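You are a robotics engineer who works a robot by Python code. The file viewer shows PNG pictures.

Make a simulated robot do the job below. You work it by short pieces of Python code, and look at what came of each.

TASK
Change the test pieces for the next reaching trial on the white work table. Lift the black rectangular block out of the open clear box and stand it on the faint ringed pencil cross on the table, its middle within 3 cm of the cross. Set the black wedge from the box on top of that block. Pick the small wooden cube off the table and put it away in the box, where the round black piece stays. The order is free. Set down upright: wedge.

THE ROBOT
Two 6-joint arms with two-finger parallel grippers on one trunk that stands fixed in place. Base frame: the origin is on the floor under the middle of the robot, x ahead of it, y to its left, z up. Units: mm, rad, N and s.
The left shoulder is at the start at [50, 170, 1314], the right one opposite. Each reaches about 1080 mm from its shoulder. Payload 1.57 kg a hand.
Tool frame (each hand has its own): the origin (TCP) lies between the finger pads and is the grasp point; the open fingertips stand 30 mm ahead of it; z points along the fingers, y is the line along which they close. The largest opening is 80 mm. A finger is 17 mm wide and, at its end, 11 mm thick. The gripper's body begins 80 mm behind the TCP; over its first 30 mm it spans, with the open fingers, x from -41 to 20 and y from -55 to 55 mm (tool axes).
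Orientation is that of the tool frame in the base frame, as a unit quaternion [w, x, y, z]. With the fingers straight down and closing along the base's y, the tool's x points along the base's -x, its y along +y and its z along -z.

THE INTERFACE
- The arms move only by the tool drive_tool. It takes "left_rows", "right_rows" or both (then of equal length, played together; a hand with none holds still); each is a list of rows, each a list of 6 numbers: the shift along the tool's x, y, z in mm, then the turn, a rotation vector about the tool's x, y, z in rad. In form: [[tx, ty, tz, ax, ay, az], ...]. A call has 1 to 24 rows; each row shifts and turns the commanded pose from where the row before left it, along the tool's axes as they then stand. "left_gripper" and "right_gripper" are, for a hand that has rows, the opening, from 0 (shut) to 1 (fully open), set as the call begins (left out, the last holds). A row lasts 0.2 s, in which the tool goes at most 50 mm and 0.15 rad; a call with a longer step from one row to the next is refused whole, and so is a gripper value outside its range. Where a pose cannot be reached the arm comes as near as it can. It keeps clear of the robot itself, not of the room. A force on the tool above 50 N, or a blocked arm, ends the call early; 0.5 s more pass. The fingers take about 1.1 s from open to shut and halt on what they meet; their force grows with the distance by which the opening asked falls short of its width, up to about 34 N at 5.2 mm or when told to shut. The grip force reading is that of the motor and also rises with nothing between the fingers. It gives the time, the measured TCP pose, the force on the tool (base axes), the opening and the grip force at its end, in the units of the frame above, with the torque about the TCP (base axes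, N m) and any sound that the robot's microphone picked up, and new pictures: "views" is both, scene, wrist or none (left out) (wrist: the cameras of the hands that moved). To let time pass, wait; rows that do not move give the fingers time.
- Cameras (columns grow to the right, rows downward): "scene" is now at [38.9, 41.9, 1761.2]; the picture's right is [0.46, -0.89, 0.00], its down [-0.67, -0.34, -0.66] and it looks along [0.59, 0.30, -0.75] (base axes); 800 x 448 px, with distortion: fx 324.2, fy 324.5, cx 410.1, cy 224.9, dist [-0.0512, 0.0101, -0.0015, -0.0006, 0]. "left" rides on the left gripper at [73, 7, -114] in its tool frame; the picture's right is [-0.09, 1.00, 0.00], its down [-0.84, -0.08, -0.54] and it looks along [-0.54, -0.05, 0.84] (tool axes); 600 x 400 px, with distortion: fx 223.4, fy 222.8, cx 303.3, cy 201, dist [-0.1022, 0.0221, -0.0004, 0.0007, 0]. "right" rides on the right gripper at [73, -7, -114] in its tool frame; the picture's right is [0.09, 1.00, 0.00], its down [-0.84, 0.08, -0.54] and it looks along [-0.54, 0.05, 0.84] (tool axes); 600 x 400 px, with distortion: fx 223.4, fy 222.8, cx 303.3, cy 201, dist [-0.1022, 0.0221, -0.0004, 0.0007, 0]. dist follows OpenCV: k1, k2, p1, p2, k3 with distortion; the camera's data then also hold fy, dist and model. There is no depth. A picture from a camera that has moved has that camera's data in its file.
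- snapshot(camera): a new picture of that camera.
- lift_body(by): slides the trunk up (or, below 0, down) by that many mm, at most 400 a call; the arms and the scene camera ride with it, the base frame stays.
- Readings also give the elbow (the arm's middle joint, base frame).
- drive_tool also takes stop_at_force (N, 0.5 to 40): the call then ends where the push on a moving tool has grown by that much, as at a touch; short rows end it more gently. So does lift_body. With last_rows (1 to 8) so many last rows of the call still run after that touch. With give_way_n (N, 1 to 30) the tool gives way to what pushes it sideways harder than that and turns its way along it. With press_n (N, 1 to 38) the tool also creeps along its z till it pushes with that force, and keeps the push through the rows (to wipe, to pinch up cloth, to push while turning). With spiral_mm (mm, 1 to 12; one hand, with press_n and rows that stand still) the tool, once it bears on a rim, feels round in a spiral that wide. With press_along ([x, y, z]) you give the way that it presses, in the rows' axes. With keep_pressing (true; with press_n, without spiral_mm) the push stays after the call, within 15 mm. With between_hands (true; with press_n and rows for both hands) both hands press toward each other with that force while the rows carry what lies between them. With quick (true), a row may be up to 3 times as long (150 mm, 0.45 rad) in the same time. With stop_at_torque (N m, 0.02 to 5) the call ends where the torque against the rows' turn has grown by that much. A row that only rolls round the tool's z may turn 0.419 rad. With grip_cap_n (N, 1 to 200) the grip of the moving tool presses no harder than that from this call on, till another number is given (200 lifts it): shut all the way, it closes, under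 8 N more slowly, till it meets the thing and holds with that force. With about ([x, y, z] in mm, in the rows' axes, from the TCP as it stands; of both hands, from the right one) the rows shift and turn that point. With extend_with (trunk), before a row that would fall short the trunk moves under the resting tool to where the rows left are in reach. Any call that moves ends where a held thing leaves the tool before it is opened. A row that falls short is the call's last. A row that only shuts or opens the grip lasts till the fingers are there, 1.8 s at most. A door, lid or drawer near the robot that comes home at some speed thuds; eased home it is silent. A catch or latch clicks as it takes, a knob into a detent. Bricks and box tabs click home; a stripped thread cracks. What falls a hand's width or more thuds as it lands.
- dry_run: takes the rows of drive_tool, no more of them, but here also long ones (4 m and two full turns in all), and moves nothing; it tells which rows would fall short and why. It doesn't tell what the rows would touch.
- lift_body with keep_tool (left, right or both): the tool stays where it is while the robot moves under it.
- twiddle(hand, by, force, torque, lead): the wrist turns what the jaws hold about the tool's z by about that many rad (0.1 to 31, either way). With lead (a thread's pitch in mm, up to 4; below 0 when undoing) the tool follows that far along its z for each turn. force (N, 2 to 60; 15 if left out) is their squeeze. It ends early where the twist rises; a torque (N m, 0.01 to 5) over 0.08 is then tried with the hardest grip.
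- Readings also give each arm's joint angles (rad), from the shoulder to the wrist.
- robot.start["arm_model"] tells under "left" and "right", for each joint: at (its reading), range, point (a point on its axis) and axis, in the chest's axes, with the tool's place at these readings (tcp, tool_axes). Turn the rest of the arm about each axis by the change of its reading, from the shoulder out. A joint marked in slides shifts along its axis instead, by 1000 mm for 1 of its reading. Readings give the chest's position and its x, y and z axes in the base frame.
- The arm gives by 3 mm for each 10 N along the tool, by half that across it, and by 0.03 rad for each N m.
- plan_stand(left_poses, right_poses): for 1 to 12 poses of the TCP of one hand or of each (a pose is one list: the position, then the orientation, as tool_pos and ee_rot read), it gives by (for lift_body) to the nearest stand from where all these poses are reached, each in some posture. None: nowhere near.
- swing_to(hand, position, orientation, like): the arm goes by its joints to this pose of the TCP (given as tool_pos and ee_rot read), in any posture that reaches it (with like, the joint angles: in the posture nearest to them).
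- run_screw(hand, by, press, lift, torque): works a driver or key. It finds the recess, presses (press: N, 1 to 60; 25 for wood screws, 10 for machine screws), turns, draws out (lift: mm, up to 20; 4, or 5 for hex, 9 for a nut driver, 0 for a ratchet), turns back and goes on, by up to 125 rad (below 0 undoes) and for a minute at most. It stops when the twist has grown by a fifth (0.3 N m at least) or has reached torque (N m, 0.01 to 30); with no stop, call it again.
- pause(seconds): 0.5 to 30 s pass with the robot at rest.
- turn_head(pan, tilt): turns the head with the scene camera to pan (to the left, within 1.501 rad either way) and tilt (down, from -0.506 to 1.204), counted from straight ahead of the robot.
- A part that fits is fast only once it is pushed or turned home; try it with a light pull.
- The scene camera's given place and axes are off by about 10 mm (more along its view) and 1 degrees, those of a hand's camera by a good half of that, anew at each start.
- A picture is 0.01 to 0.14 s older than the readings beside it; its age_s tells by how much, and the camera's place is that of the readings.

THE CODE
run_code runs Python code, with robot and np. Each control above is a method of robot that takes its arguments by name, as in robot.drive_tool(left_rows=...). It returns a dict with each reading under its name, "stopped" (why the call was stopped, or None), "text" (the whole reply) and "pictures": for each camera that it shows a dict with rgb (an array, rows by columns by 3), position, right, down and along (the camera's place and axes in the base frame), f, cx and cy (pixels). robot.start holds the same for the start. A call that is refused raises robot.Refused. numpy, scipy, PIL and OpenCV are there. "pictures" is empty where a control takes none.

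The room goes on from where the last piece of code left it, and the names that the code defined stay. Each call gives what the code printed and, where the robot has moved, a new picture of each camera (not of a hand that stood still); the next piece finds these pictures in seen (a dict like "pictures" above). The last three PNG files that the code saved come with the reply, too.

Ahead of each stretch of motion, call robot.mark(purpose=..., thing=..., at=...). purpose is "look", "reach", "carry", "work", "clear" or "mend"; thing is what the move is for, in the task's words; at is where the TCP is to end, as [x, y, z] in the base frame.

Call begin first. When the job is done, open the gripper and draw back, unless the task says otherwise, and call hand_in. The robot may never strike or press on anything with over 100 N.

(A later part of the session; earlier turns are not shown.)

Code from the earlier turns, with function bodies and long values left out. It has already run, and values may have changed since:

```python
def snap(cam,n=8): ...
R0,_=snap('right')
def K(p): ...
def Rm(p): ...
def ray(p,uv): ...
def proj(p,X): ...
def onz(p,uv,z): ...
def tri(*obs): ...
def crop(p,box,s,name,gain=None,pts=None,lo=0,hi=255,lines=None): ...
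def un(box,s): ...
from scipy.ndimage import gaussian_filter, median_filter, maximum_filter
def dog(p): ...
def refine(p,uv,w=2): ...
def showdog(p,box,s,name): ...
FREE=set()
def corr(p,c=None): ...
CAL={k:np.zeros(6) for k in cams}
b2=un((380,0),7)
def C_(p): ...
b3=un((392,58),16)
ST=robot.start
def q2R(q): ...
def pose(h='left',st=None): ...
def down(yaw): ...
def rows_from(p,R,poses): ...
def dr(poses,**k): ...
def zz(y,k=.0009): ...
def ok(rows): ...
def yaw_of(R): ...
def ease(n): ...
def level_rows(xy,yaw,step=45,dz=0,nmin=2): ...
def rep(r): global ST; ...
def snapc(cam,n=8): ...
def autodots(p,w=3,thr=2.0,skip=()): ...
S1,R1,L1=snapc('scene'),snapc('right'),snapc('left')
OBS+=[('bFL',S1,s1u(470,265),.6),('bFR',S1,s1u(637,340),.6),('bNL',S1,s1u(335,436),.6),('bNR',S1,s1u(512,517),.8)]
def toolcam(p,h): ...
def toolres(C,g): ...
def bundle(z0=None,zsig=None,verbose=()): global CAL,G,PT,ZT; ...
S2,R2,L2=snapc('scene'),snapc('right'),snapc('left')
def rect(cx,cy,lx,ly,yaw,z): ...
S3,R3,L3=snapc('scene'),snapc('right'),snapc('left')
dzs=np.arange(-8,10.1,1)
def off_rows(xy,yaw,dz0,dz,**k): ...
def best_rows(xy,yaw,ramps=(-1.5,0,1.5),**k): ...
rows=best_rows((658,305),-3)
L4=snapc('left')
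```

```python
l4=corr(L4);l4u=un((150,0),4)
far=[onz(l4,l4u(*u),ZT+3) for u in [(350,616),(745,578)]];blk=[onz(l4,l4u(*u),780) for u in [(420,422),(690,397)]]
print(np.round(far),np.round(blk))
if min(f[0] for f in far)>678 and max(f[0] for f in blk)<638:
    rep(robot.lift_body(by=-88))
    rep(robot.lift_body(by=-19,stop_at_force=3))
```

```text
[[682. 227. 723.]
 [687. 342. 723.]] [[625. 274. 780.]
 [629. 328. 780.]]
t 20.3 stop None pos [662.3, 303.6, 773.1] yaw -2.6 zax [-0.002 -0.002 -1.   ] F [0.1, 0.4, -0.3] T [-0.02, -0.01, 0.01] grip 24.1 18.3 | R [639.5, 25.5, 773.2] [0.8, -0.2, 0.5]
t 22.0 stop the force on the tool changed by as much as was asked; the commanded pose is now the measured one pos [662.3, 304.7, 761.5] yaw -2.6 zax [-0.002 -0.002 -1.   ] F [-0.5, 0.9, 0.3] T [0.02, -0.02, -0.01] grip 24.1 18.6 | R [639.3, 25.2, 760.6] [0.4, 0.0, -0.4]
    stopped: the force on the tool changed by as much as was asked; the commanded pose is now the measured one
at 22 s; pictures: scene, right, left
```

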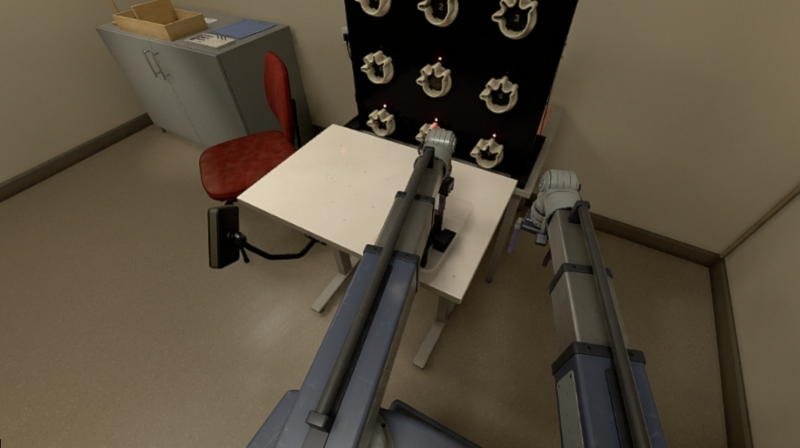

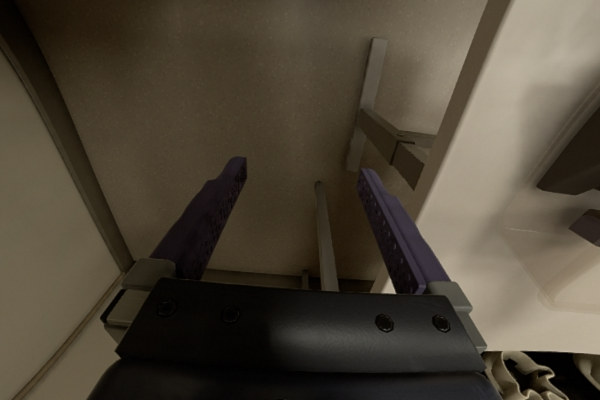

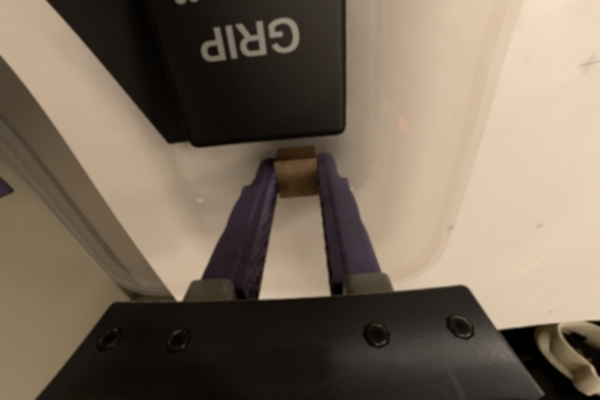

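```python
L5=snapc('left');autodots(L5)
l3u=un((0,60),5);r3u=un((440,40),5)
OBS=[o for o in OBS if o[0][0]!='b']
# centres of letters on the block's top: the bowl of the P, the middle of the I
OBS+=[('tP',L4,l4u(449,232),.6),('tP',L3,l3u(274,454),.6),('tP',R3,r3u(695,478),.6)];FREE.add('tP')
crop(L5,(150,0,370,160),5,'a.png',gain=.6)
bundle()
r0,r1,r3,l3,l4,l5,s2=[C_(q) for q in (R0,R1,R3,L3,L4,L5,S2)]
print(((proj(l5,PT['tP'])-[150,0]+.5)*5).round())
print('w near top left',tri((l4,l4u(277,35)),(r3,r3u(654,230)),(r0,b3(772,235))))
print('w near top right',tri((l4,l4u(108,68)),(r0,b3(468,190))))
print('w far right',tri((l4,l4u(277,449)),(r3,r3u(146,542))))
print('w far left',tri((l4,l4u(410,432)),(r3,r3u(270,565))))
```

```text
left [('d2', [0.6, -1.4], np.float64(15.4)), ('d3', [0.8, -2.9], np.float64(11.1)), ('d8', [0.6, -1.0], np.float64(14.5)), ('d11', [1.4, -0.6], np.float64(10.4))]
scene rms 0.13 max cFL 0.4 e [ 0.02  0.02 -0.02] [ 0.  -0.1  0.1]
right rms 0.14 max d4 0.43 e [-0.02  0.03  0.04] [ 0.2 -0.  -0. ]
left rms 0.2 max cNR 0.75 e [ 0.05  0.08 -0.01] [ 0.2 -0.2 -0. ]
scene rms 0.1 max d12 0.23 e [ 0.   -0.01 -0.01] [-0.   0.  -0.1]
right rms 0.12 max d2 0.15 e [ 0.01 -0.07 -0.03] [-0.2 -0.2  0.2]
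left rms 0.1 max cross 0.21 e [-0.   -0.06 -0.03] [ 0.2  0.2 -0.3]
scene rms 0.08 max d5 0.2 e [-0.01 -0.02  0.01] [-0.1  0.  -0. ]
left rms 0.06 max cross 0.1 e [-0.02 -0.04 -0.02] [-0.2  0.1 -0.1]
right rms 0.13 max d8 0.32 e [-0.03 -0.07 -0.03] [-0.1  0.1  0.3]
left rms 0.13 max tP 0.34 e [-0.   -0.04  0.03] [-0.4 -0.4 -0.2]
left rms 0.14 max tP 0.29 e [ 0.06  0.02 -0.03] [ 0.1 -0.1 -0.1]
left rms 0.14 max d8 0.26 e [-0.   -0.03  0.05] [0.1 0.5 0.2]
tool res [-1.3  1.   0.1 -0.6  0.9  0.4  0.4  1.5  0.5  0.4 -0.   0.8  0.  -0.6
  0.1 -1.   0.  -0.2  0.   0.3  0.1  0.4  0.6  0.5  0.6 -0.5  0.7 -1.4
 -0.1 -0.1 -0.1  0.5 -0.3  0.1 -0.  -0.7  0.1  0.  -0.5  0.3 -0.2  0.2
 -0.  -0.1]
scene [ 0.68 -0.68 -0.63] [-11.1  -1.6  15.9] sd [0.15 0.18 0.13] [3.3 2.6 2.9]
right [ 0.01  0.03 -0.44] [-0.4  2.9 -1.3] sd [0.11 0.08 0.08] [0.2 0.6 2.3]
left [ 0.25 -0.02  0.07] [ 4.2  6.9 12.1] sd [0.08 0.07 0.07] [0.2 0.5 2.2]
ZT 720.0 2.1 G [  7.6   1.   30.1  18.3  34.1  18.7 -89.1]
cFL [956.1 904.2 720. ] [2.7 3.1 2.1]
cFR [954.3 135.  720. ] [2.5 1.8 2.1]
cNL [451. 904. 720.] [1.2 0.9 2.1]
cNR [449.1 134.5 719.9] [2.2 2.1 2.1]
cross [670.9 690.8 720. ] [1.1 0.5 2.1]
tP [593.  287.5 782.1] [1.  0.6 2.2]
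[[310. 273.]]
w near top left (array([554.3, 261.5, 768.6]), [0.8, 0.3, 0.9])
w near top right (array([553.9, 227. , 766. ]), [0.5, 0.5])
w far right (array([632.3, 223.9, 730. ]), [0.7, 0.7])
w far left (array([633.6, 259.5, 730.3]), [0.5, 0.5])
at 22 s; pictures: a.png
```

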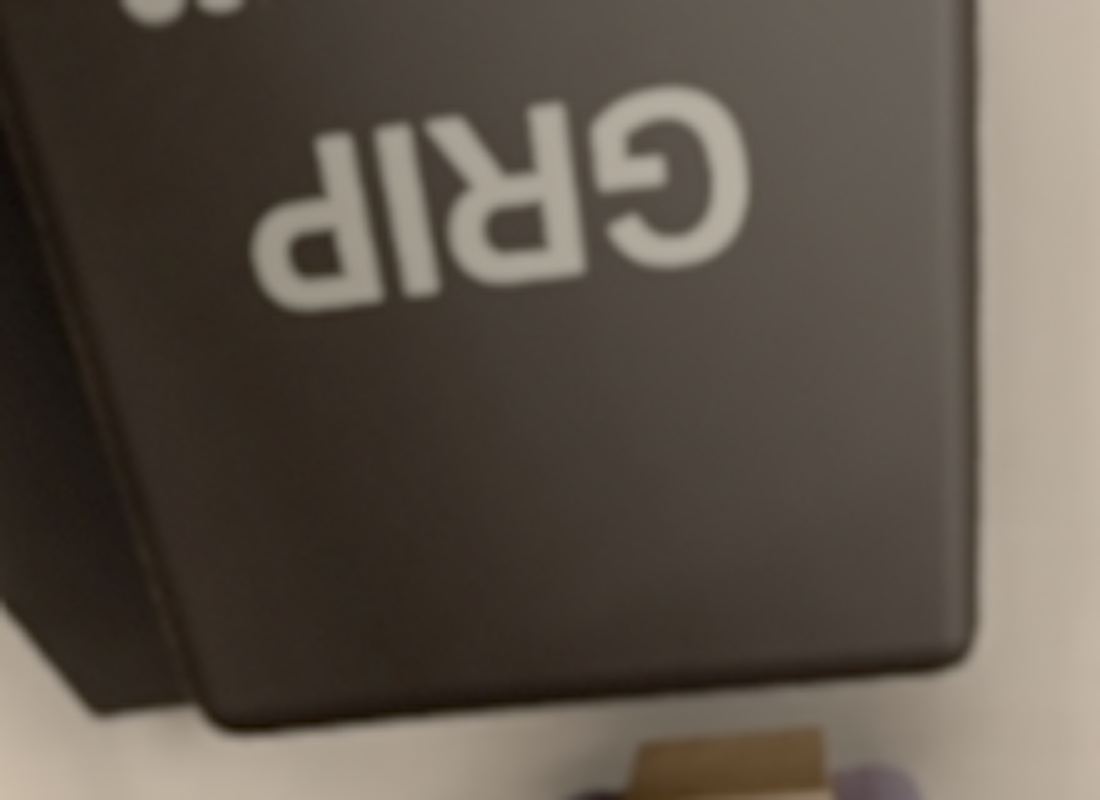

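```python
l5u=un((150,0),5)
OBS+=[('tP',L5,l5u(312,255),.6)]
import io,contextlib
with contextlib.redirect_stdout(io.StringIO()): bundle()
print(ZT,PT['tP'],PT['cross'],CAL['left'])
r0,r1,r3,l3,l4,l5,s2=[C_(q) for q in (R0,R1,R3,L3,L4,L5,S2)]
zb=PT['tP'][2]
print('L5 left edge',[onz(l5,l5u(*u),zb-2).round(1) for u in [(978,20),(976,620)]])
print('L5 right edge',[onz(l5,l5u(*u),zb-2).round(1) for u in [(5,105),(198,700)]])
print('L5 far edge',[onz(l5,l5u(*u),zb-2).round(1) for u in [(270,733),(920,671)]])
print('L4 left',[onz(l4,l4u(*u),zb-2).round(1) for u in [(691,10),(704,375)]],'right',onz(l4,l4u(308,10),zb-2).round(1))
print('L3 near edge',[onz(l3,l3u(*u),zb-2).round(1) for u in [(10,135),(200,128)]],'bottom',[onz(l3,l3u(*u),ZT+5).round(1) for u in [(590,110),(720,495)]])
print('R3 near',[onz(r3,r3u(*u),zb-2).round(1) for u in [(795,137)]],'R0',[onz(r0,b2(*u),zb-2).round(1) for u in [(520,456),(705,508)]])
def ony(p,uv,y0,x0=554,k=-.03):
    o,d=ray(p,uv);t=(y0+k*(o[0]-x0)-o[1])/(d[1]-k*d[0]);return (o+t*d).round(1)
print('wedge left profile R3',[ony(r3,r3u(*u),261.7) for u in [(654,230),(606,300),(500,385),(385,478),(270,565)]])
print('wedge left profile R0',[ony(r0,b3(*u),261.7) for u in [(772,235),(735,350),(600,545),(450,765)]])
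print('wedge right profile L4',[ony(l4,l4u(*u),227) for u in [(108,68),(127,140),(200,290),(277,449)]])
```

```text
720.0610354986056 [592.55156865 287.70591332 782.07792673] [670.86077232 690.86908118 720.08760612] [ 4.49750260e-03 -9.01286693e-05  1.14254727e-03  4.18537167e+00
  6.97178951e+00  1.19775394e+01]
L5 left edge [array([585.7, 333.5, 780.1]), array([624.4, 331.1, 780.1])]
L5 right edge [array([579.7, 269. , 780.1]), array([621.4, 267.1, 780.1])]
L5 far edge [array([625.1, 272.2, 780.1]), array([627.9, 326.5, 780.1])]
L4 left [array([565.2, 335. , 780.1]), array([624.3, 331.4, 780.1])] right [555.1 270.8 780.1]
L3 near edge [array([538.9, 278. , 780.1]), array([539.1, 310.1, 780.1])] bottom [array([542.1, 336.2, 725.1]), array([627.8, 330.7, 725.1])]
R3 near [array([540.6, 259.6, 780.1])] R0 [array([538.7, 276.8, 780.1]), array([542.3, 330.7, 780.1])]
wedge left profile R3 [array([554.1, 261.7, 768.2]), array([565.8, 261.3, 768.5]), array([583.4, 260.8, 759.5]), array([606.7, 260.1, 747.1]), array([633.9, 259.3, 730.7])]
wedge left profile R0 [array([553.6, 261.7, 769.8]), array([565.7, 261.3, 770.8]), array([588.7, 260.7, 756.4]), array([617.6, 259.8, 739. ])]
wedge right profile L4 [array([553.1, 227. , 765.7]), array([565.1, 226.7, 766.5]), array([592.7, 225.8, 751.6]), array([631.2, 224.7, 731.6])]
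at 22 s; pictures: none, as the robot has not moved
```

```python
robot.mark(purpose='clear',thing='small wooden cube',at=[662,305,829])
rep(robot.drive_tool(left_rows=[[0]*6],left_gripper=.56))
rep(robot.lift_body(by=68))
rows=best_rows((589,301),-3.2,ramps=(0,))
robot.mark(purpose='reach',thing='black rectangular block',at=[589,301,796])
rep(robot.drive_tool(left_rows=rows,left_gripper=1,grip_cap_n=200))
L6=snapc('left');l6=corr(L6)
def foot(w,z,t=11):
    p,R=pose();out=[]
    for s_ in(1,-1):
        c_=p+R.apply([0,s_*(w/2+t/2),30]);out+=rect(c_[0],c_[1],17,t,yaw_of(R),z)
    return out
crop(l6,(170,40,430,260),4,'a.png',gain=.6,lines=rect(583.5,301.2,88,66,-3.2,781)+foot(80,766))
```

```text
t 22.9 stop None pos [661.3, 305.0, 759.6] yaw -2.6 zax [-0.004 -0.002 -1.   ] F [-0.1, -0.3, 0.9] T [-0.01, 0.02, -0.01] grip 45.0 0.0 | R [639.2, 25.2, 760.8] [0.1, 0.4, -0.8]
    left joints allow a turn about the tool's z of: [2.618, -3.142]
t 24.3 stop None pos [661.3, 305.3, 829.2] yaw -2.6 zax [-0.004 -0.002 -1.   ] F [-0.4, 0.1, -0.5] T [-0.01, 0.04, -0.01] grip 45.0 0.2 | R [639.1, 24.9, 830.3] [0.4, -0.2, -0.6]
0 #########........
best (np.float64(9.0), -1.0, 0)
t 25.6 stop None pos [634.8, 302.3, 829.4] yaw -2.6 zax [-0.004 -0.002 -1.   ] F [0.7, -0.1, 0.8] T [0.03, -0.01, -0.01] grip 80.0 0.1 | R [639.0, 24.9, 830.4] [-0.3, -0.8, 0.3]
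    left hand out of reach, approached as far as the arm can: row 1 (row 1: the arm can't take that pose from this posture; short by 13.0 mm and 0.0 rad)
    left joints allow a turn about the tool's z of: [2.618, -3.142]
at 26 s; pictures: scene, right, left, a.png
```

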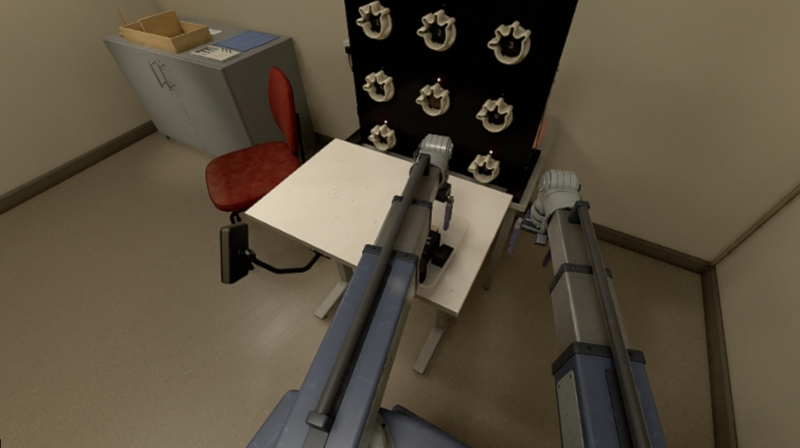

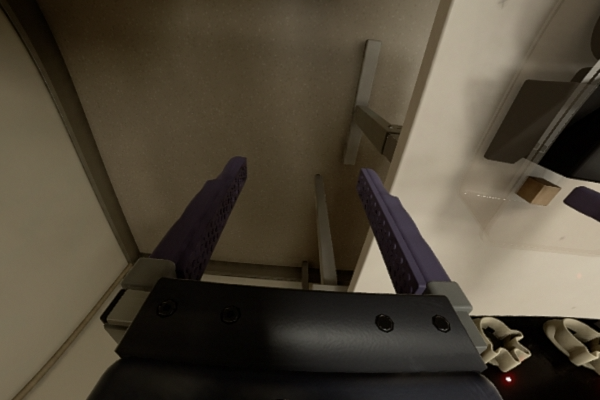

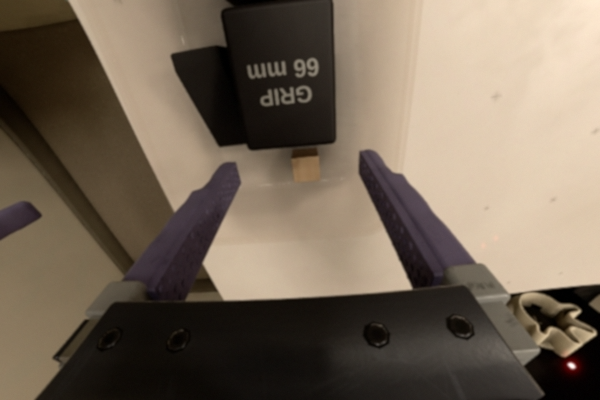

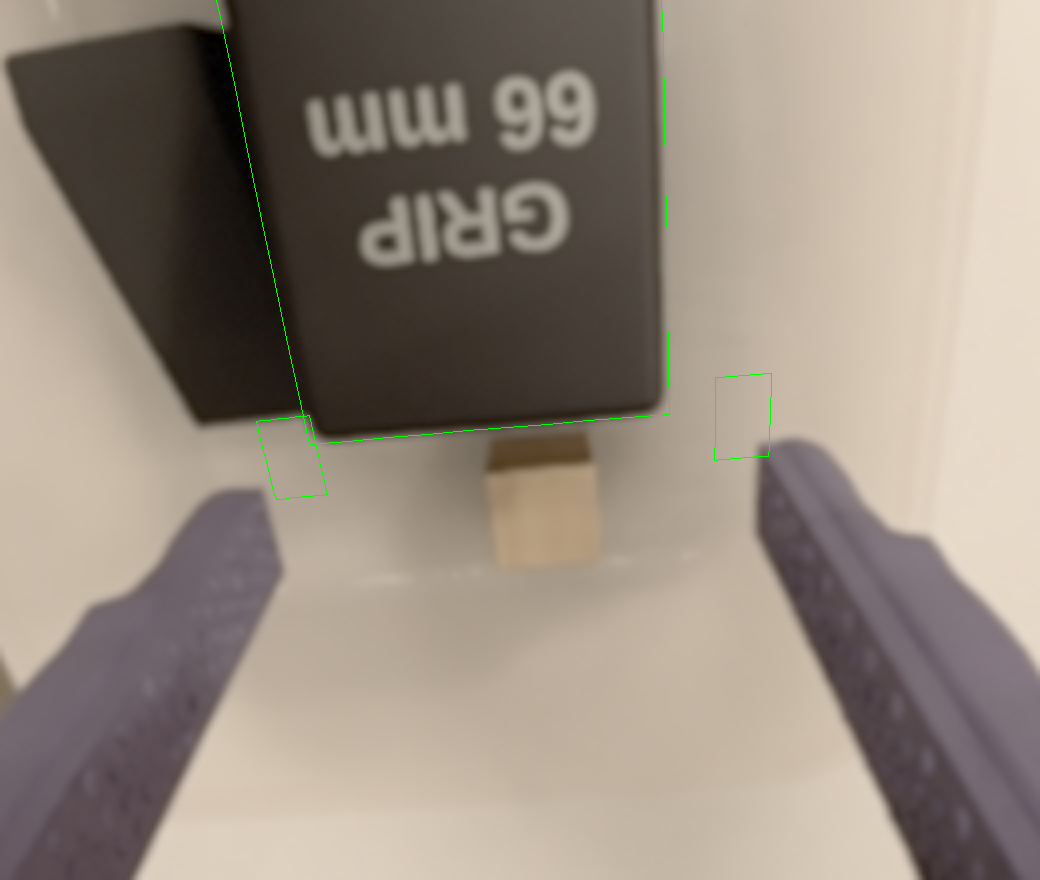

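```python
print(ST['text'])
dzs=np.arange(-6,7.1,.5)
print('     ',''.join('0' if d==0 else ' ' for d in dzs))
print('here ',''.join('#' if ok([[0,0,-dz,0,0,0]]) else '.' for dz in dzs))
print('1 row',''.join('#' if ok(off_rows((589,301),-3.2,dz,0,nmin=1,step=50)) else '.' for dz in dzs))
print('3 row',''.join('#' if ok(off_rows((589,301),-3.2,dz,0,nmin=3)) else '.' for dz in dzs))
print('6 row',''.join('#' if ok(off_rows((589,301),-3.2,dz,0,nmin=6)) else '.' for dz in dzs))
```

```text
clock: 25.6
left_tool_pos: [634.8, 302.3, 829.4]
left_ee_rot: [-0.002, 0.023, 1.0, -0.001]
left_ft_force: [0.7, -0.1, 0.8]
left_ft_torque: [0.03, -0.01, -0.01]
left_grip_width: 80.0
left_grip_force: 0.1
left_joint angles: [0.222, 0.0, 0.106, 0.094, 0.0, -1.576, -0.269]
left_elbow: [538.6, 281.7, 1049.4]
left hand out of reach, approached as far as the arm can: row 1 (row 1: the arm can't take that pose from this posture; short by 13.0 mm and 0.0 rad)
right_tool_pos: [639.0, 24.9, 830.4]
right_ee_rot: [0.0, -0.001, 1.0, 0.0]
right_ft_force: [-0.3, -0.8, 0.3]
right_ft_torque: [0.0, 0.04, -0.02]
right_grip_width: 80.1
right_grip_force: 0.1
right_joint angles: [-0.319, 0.0, 0.11, 0.11, -0.002, -1.571, 0.321]
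right_elbow: [543.3, -5.7, 1047.4]
left joints allow a turn about the tool's z of: [2.618, -3.142]
trunk travel left (down, up): [-555.0, 415.0]
chest position: [0.3, 0.1, 1049.9]
chest axes: [[1.0, 0.0, -0.0005], [0.0, 1.0, -0.0005], [0.0005, 0.0005, 1.0]]
head pan, tilt: [0.473, 0.843]
                  0              
here  ......###########..........
1 row .....##########............
3 row .........#######...........
6 row ............#####..........
at 26 s; pictures: scene
```

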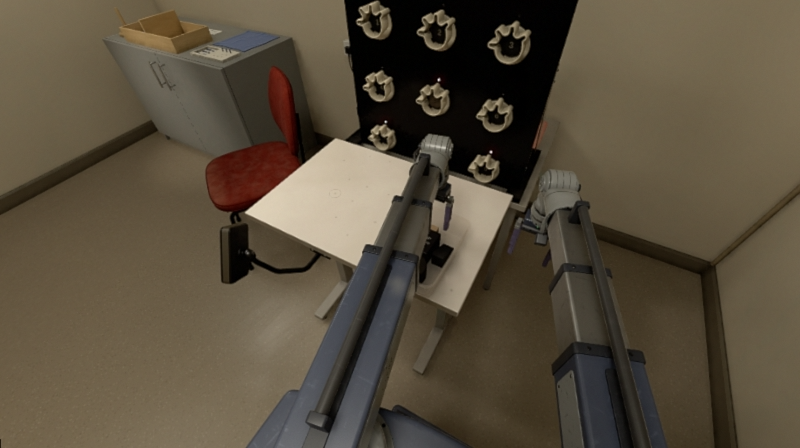

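```python
rows=off_rows((588,301),-3.2,1.0,.7,nmin=3);print(ok(rows))
rep(robot.drive_tool(left_rows=rows))
L7=snapc('left');l7=corr(L7)
crop(l7,(170,40,430,260),4,'a.png',gain=.6,lines=rect(583.5,301.2,88,66,-3.2,781)+foot(80,766))
```

```text
True
t 26.8 stop None pos [592.2, 303.8, 829.0] yaw -3.1 zax [-0.004 -0.004 -1.   ] F [0.1, 0.4, 0.4] T [-0.02, -0.04, -0.01] grip 80.0 0.0 | R [639.0, 24.8, 830.5] [-0.7, 0.6, -0.8]
    left joints allow a turn about the tool's z of: [0.0, 0.0]
at 27 s; pictures: scene, left, a.png
```

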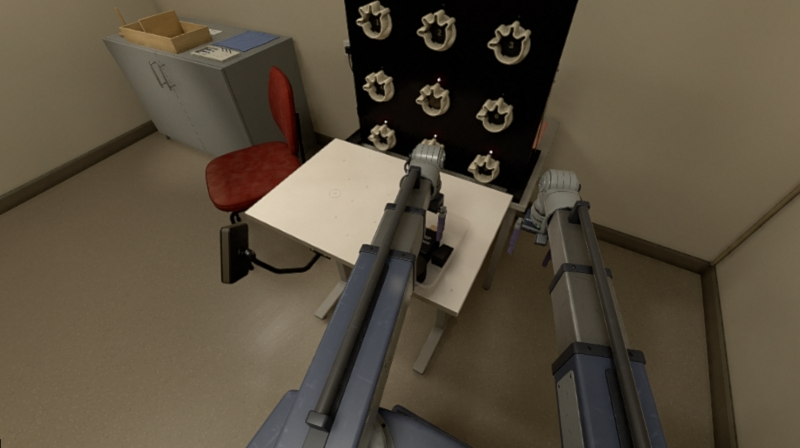

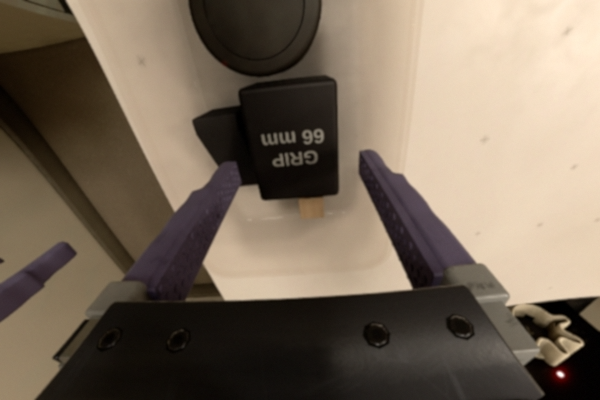

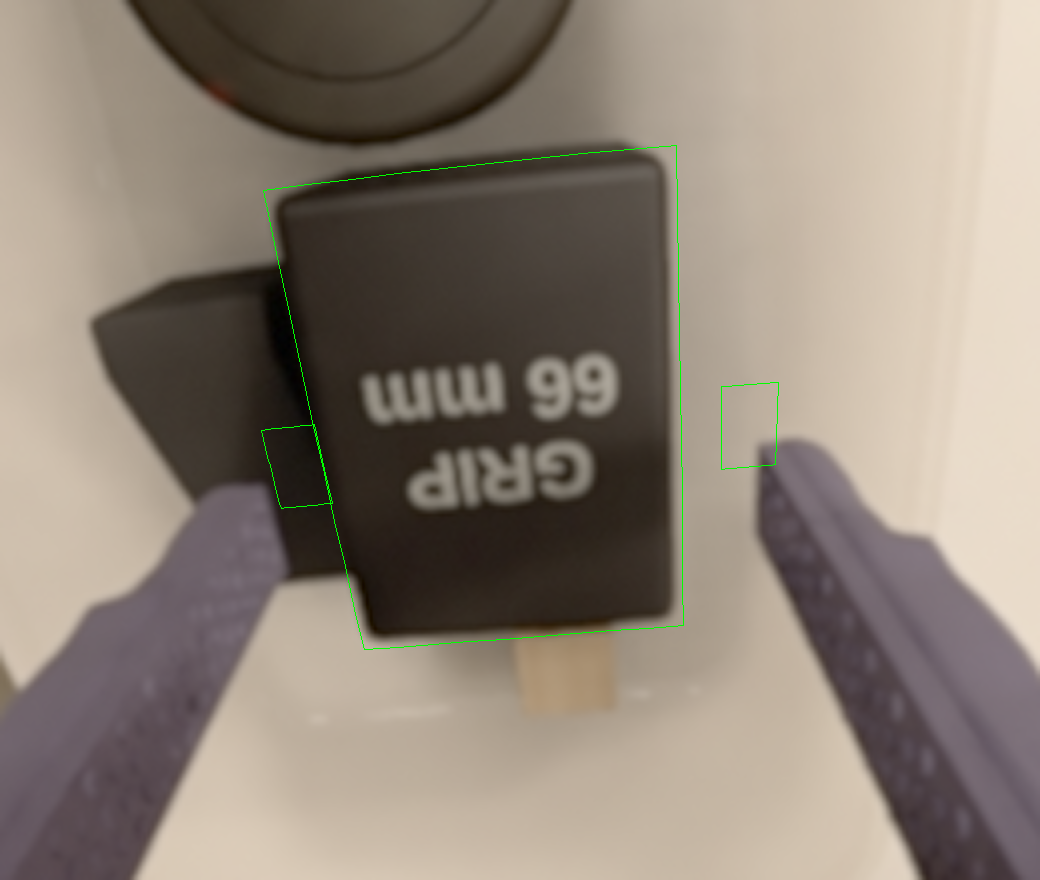

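```python
l7u=un((170,40),4)
print('tP',tri((l6,l7u(388,243)),(l7,l7u(432,491))),onz(l7,l7u(432,491),782).round(1),PT['tP'].round(1))
print([onz(l7,l7u(*u),780).round(1) for u in [(671,400),(279,215),(366,620),(664,175)]])
rep(robot.lift_body(by=794.5-pose()[0][2],stop_at_force=4))
dzs=np.arange(-6,7.1,.5)
print('     ',''.join('0' if d==0 else ' ' for d in dzs))
print('here ',''.join('#' if ok([[3,-3,-dz,0,0,0]]+[[0]*6]*4) else '.' for dz in dzs))
```

```text
tP (array([593.6, 287.3, 779.8]), [0.3, 0.3]) [592.8 287.4 782. ] [592.6 287.7 782.1]
[array([582.7, 332.7, 780. ]), array([541.9, 272. , 780. ]), array([619.3, 267.8, 780. ]), array([545.6, 334.5, 780. ])]
t 29.6 stop None pos [591.5, 302.7, 793.9] yaw -3.1 zax [-0.004 -0.004 -1.   ] F [-0.8, 0.3, 0.0] T [0.01, 0.0, 0.02] grip 80.0 0.0 | R [638.5, 24.8, 794.6] [-0.1, -0.2, 0.2]
                  0              
here  .......##########..........
at 30 s; pictures: scene, right, left
```

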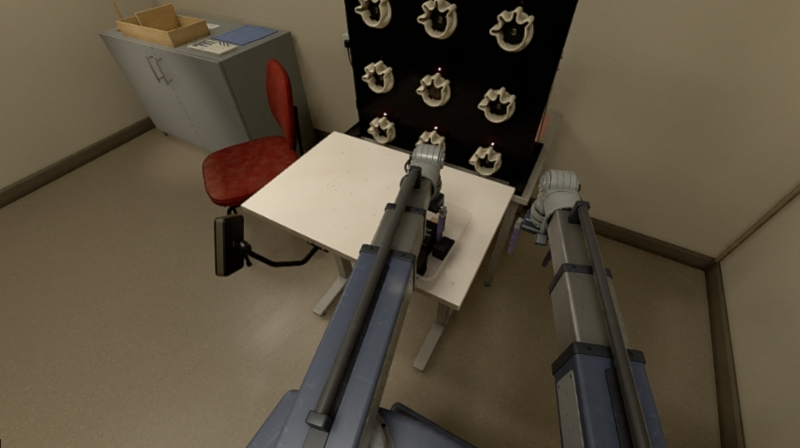

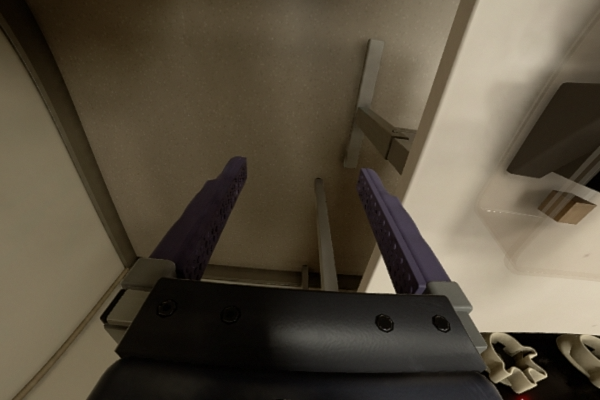

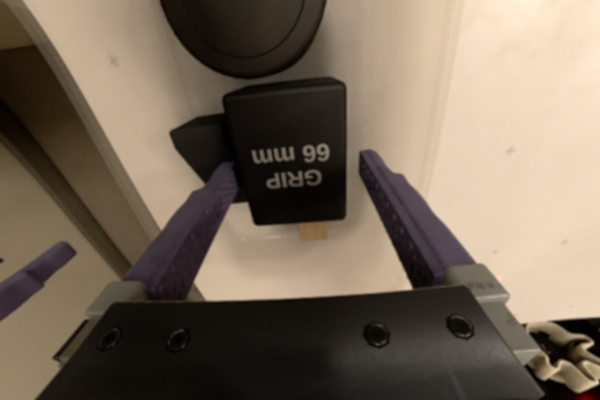

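```python
rep(robot.drive_tool(left_rows=[[0,-2.3,0,0,0,0]]+[[0]*6]*3,left_gripper=0))
zg=pose()[0][2]
L8=snapc('left',4)
if ST['stopped'] is None and 58<ST['left_grip_width']<70:
    robot.mark(purpose='carry',thing='black rectangular block',at=[679,690,791])
    rep(robot.lift_body(by=98))
L9=snapc('left',4)
crop(L8,(170,40,430,260),3,'a.png',gain=.6);crop(L9,(170,40,430,260),3,'b.png',gain=.6)
```

```text
t 30.9 stop None pos [591.4, 300.4, 794.7] yaw -3.2 zax [-0.008 -0.002 -1.   ] F [0.0, -0.8, 0.6] T [0.0, -0.02, 0.01] grip 65.4 34.1 | R [638.5, 24.8, 794.7] [-0.2, 0.5, 0.2]
    left joints allow a turn about the tool's z of: [2.618, -3.316]
t 32.4 stop None pos [591.0, 300.9, 893.6] yaw -3.2 zax [-0.008 -0.002 -1.   ] F [-0.4, -0.7, -1.2] T [-0.01, -0.02, 0.04] grip 65.4 34.3 | R [639.1, 26.0, 893.8] [1.2, 0.0, 0.8]
at 32 s; pictures: scene, right, left, a.png, b.png
```

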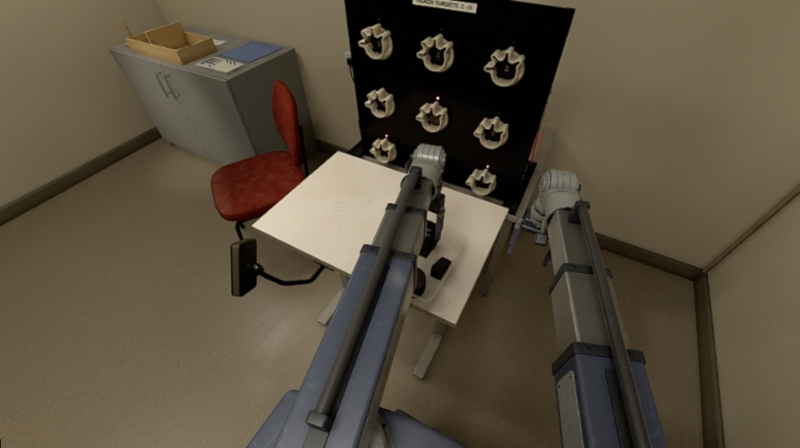

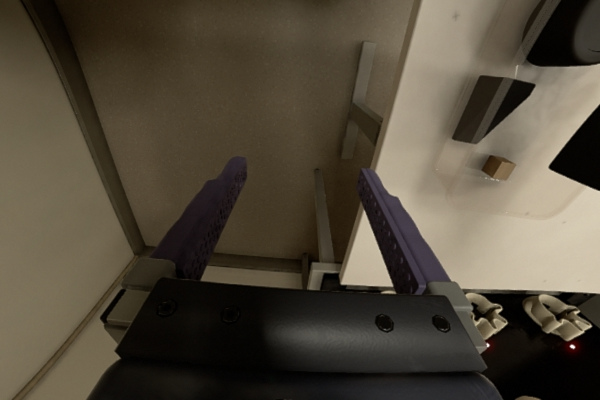

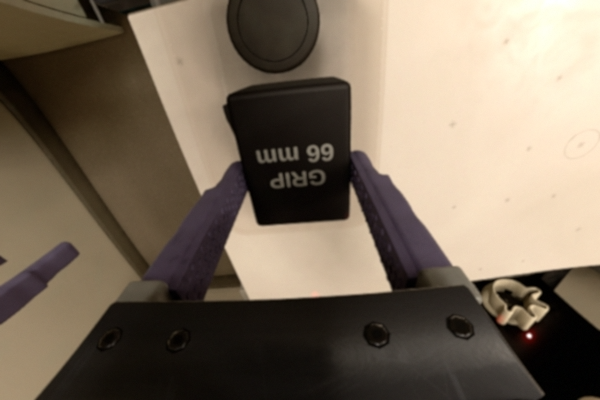

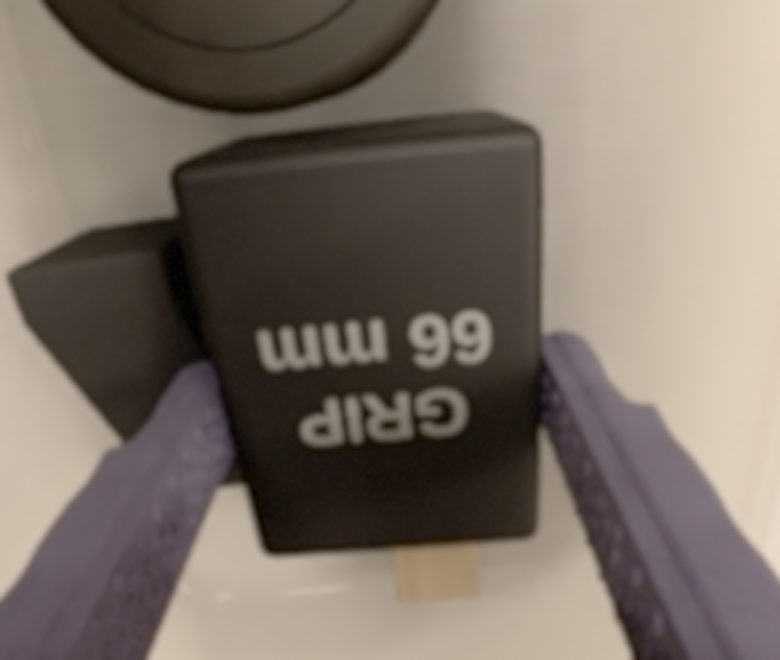

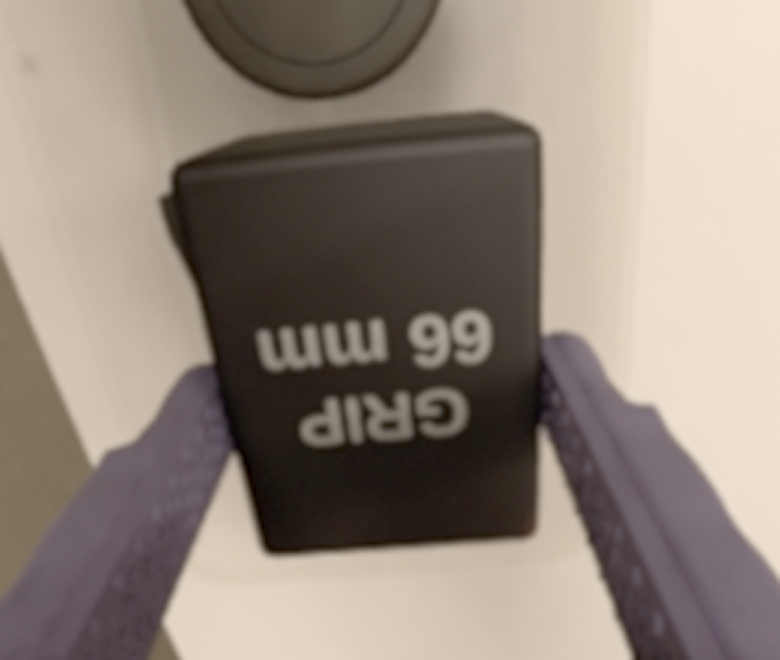

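```python
R9=snapc('right')
def quat(R):
    q=R.as_quat();return [float(q[3]),float(q[0]),float(q[1]),float(q[2])]
def swing(xy,yaw):
    p,R=pose();j=list(ST['left_joint angles'])
    d=np.array(xy)-[50,170];th=float(np.arctan2(d[1],d[0]));e=(np.linalg.norm(d)-401)/1000
    df=j[2]-j[3]
    like=[th,0.,float(e/2+df/2),float(e/2-df/2),0.,-1.571,float(np.radians(yaw)-th)]
    for dz in (1.5,.5,2.5,-.5,3.5):
        try:
            return rep(robot.swing_to(hand='left',position=[float(xy[0]),float(xy[1]),float(p[2]+dz)],orientation=quat(down(yaw)),like=like))
        except robot.Refused as e_: print(dz,'refused',e_)
swing((678.5,690.8),0)
L10=snapc('left');autodots(L10)
```

```text
1.5 refused it found no way there; nothing moved
t 34.4 stop None pos [678.7, 690.9, 891.5] yaw 0.0 zax [ 0.002  0.002 -1.   ] F [0.9, 0.1, -2.4] T [0.01, 0.01, 0.0] grip 65.4 34.0 | R [639.8, 26.6, 893.5] [0.6, -0.6, -0.1]
left [('d2', [-0.1, -0.9], np.float64(13.8)), ('d3', [0.3, -1.1], np.float64(13.0)), ('d5', [0.4, -1.1], np.float64(16.6)), ('d8', [0.3, -0.8], np.float64(9.8)), ('d11', [-0.3, -0.6], np.float64(9.7)), ('d12', [-0.2, -0.5], np.float64(9.0))]
at 34 s; pictures: scene, left
```

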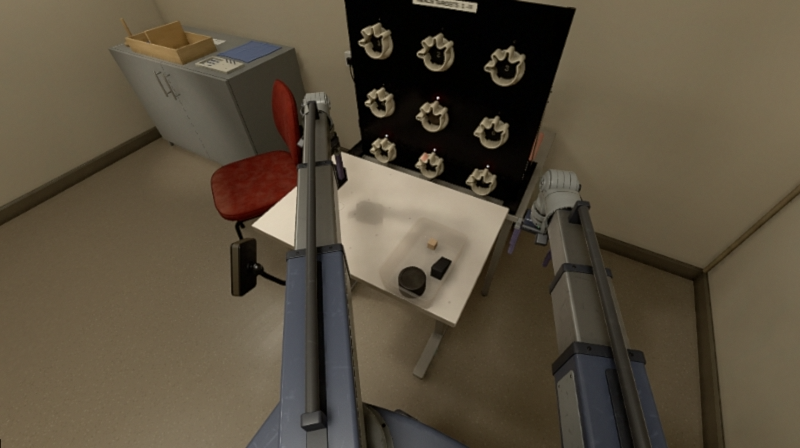

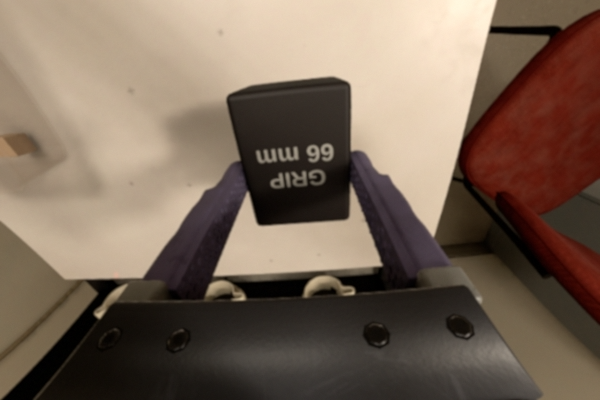

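```python
rep(robot.lift_body(by=801-pose()[0][2]))
rep(robot.lift_body(by=-16,stop_at_force=4))
```

```text
t 35.8 stop None pos [679.3, 691.9, 799.7] yaw -0.0 zax [ 0.     0.002 -1.   ] F [0.2, 0.7, -2.4] T [-0.01, -0.01, -0.03] grip 65.4 33.7 | R [638.6, 25.9, 800.2] [-0.1, -0.6, -0.4]
t 37.3 stop the force on the tool changed by as much as was asked; the commanded pose is now the measured one pos [678.4, 691.5, 791.1] yaw 0.1 zax [-0.     0.002 -1.   ] F [0.7, -0.5, -1.4] T [-0.01, 0.02, 0.02] grip 65.4 33.2 | R [640.8, 25.1, 791.3] [0.6, 0.4, 1.1]
    stopped: the force on the tool changed by as much as was asked; the commanded pose is now the measured one
at 37 s; pictures: scene, right, left
```

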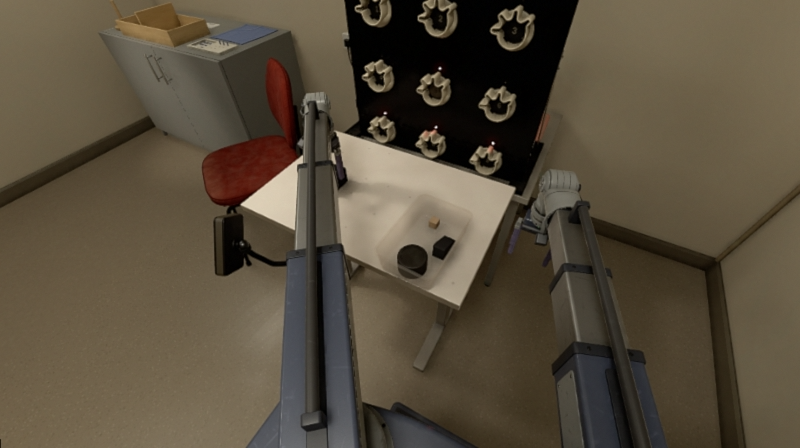

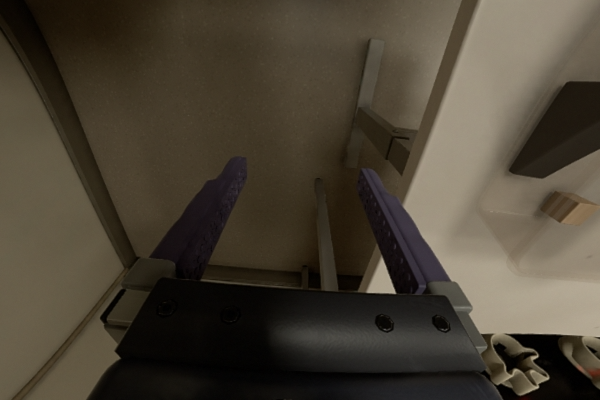

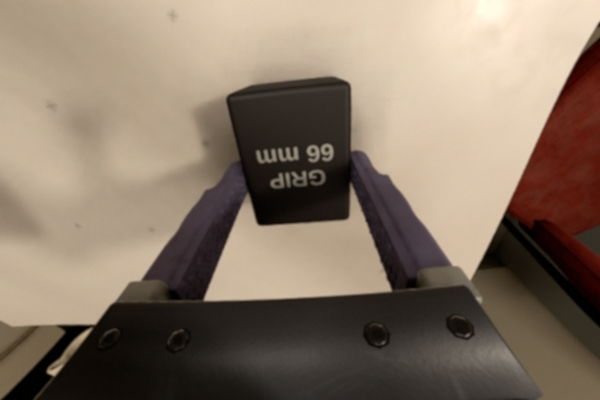

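```python
R11=snapc('right')
robot.mark(purpose='clear',thing='black rectangular block',at=[678,691,846])
rep(robot.drive_tool(left_rows=[[0]*6],left_gripper=1))
rep(robot.lift_body(by=56))
S12,R12,L12=snapc('scene',16),snapc('right',16),snapc('left')
def enh(p,box,s,name,k=6,sig=6,lines=None):
    g=p['rgbf'].mean(2);lg=np.log(g+10);d=lg-median_filter(lg,2*sig+1)
    q=dict(p);q['rgbf']=np.repeat(np.clip(60+.5*g+d*k*128,0,255)[...,None],3,2);crop(q,box,s,name,lines=lines)
enh(L7,(110,0,300,290),4,'a.png',k=10)
enh(R9,(420,0,600,240),5,'b.png',k=6)
enh(S12,(370,195,480,305),9,'c.png',k=6)
```

```text
t 38.1 stop None pos [678.5, 690.1, 792.0] yaw -0.0 zax [ 0.     0.002 -1.   ] F [-0.3, -0.2, -0.3] T [0.02, -0.01, 0.02] grip 80.1 0.1 | R [640.5, 24.9, 791.6] [0.0, 0.3, 0.8]
    left joints allow a turn about the tool's z of: [2.269, -3.665]
t 39.4 stop None pos [678.6, 691.1, 846.9] yaw -0.0 zax [ 0.     0.002 -1.   ] F [0.0, -0.5, 0.6] T [-0.03, 0.0, -0.02] grip 80.1 0.0 | R [639.6, 24.1, 847.1] [0.5, 0.0, 1.0]
at 39 s; pictures: scene, right, left, a.png, b.png, c.png
```

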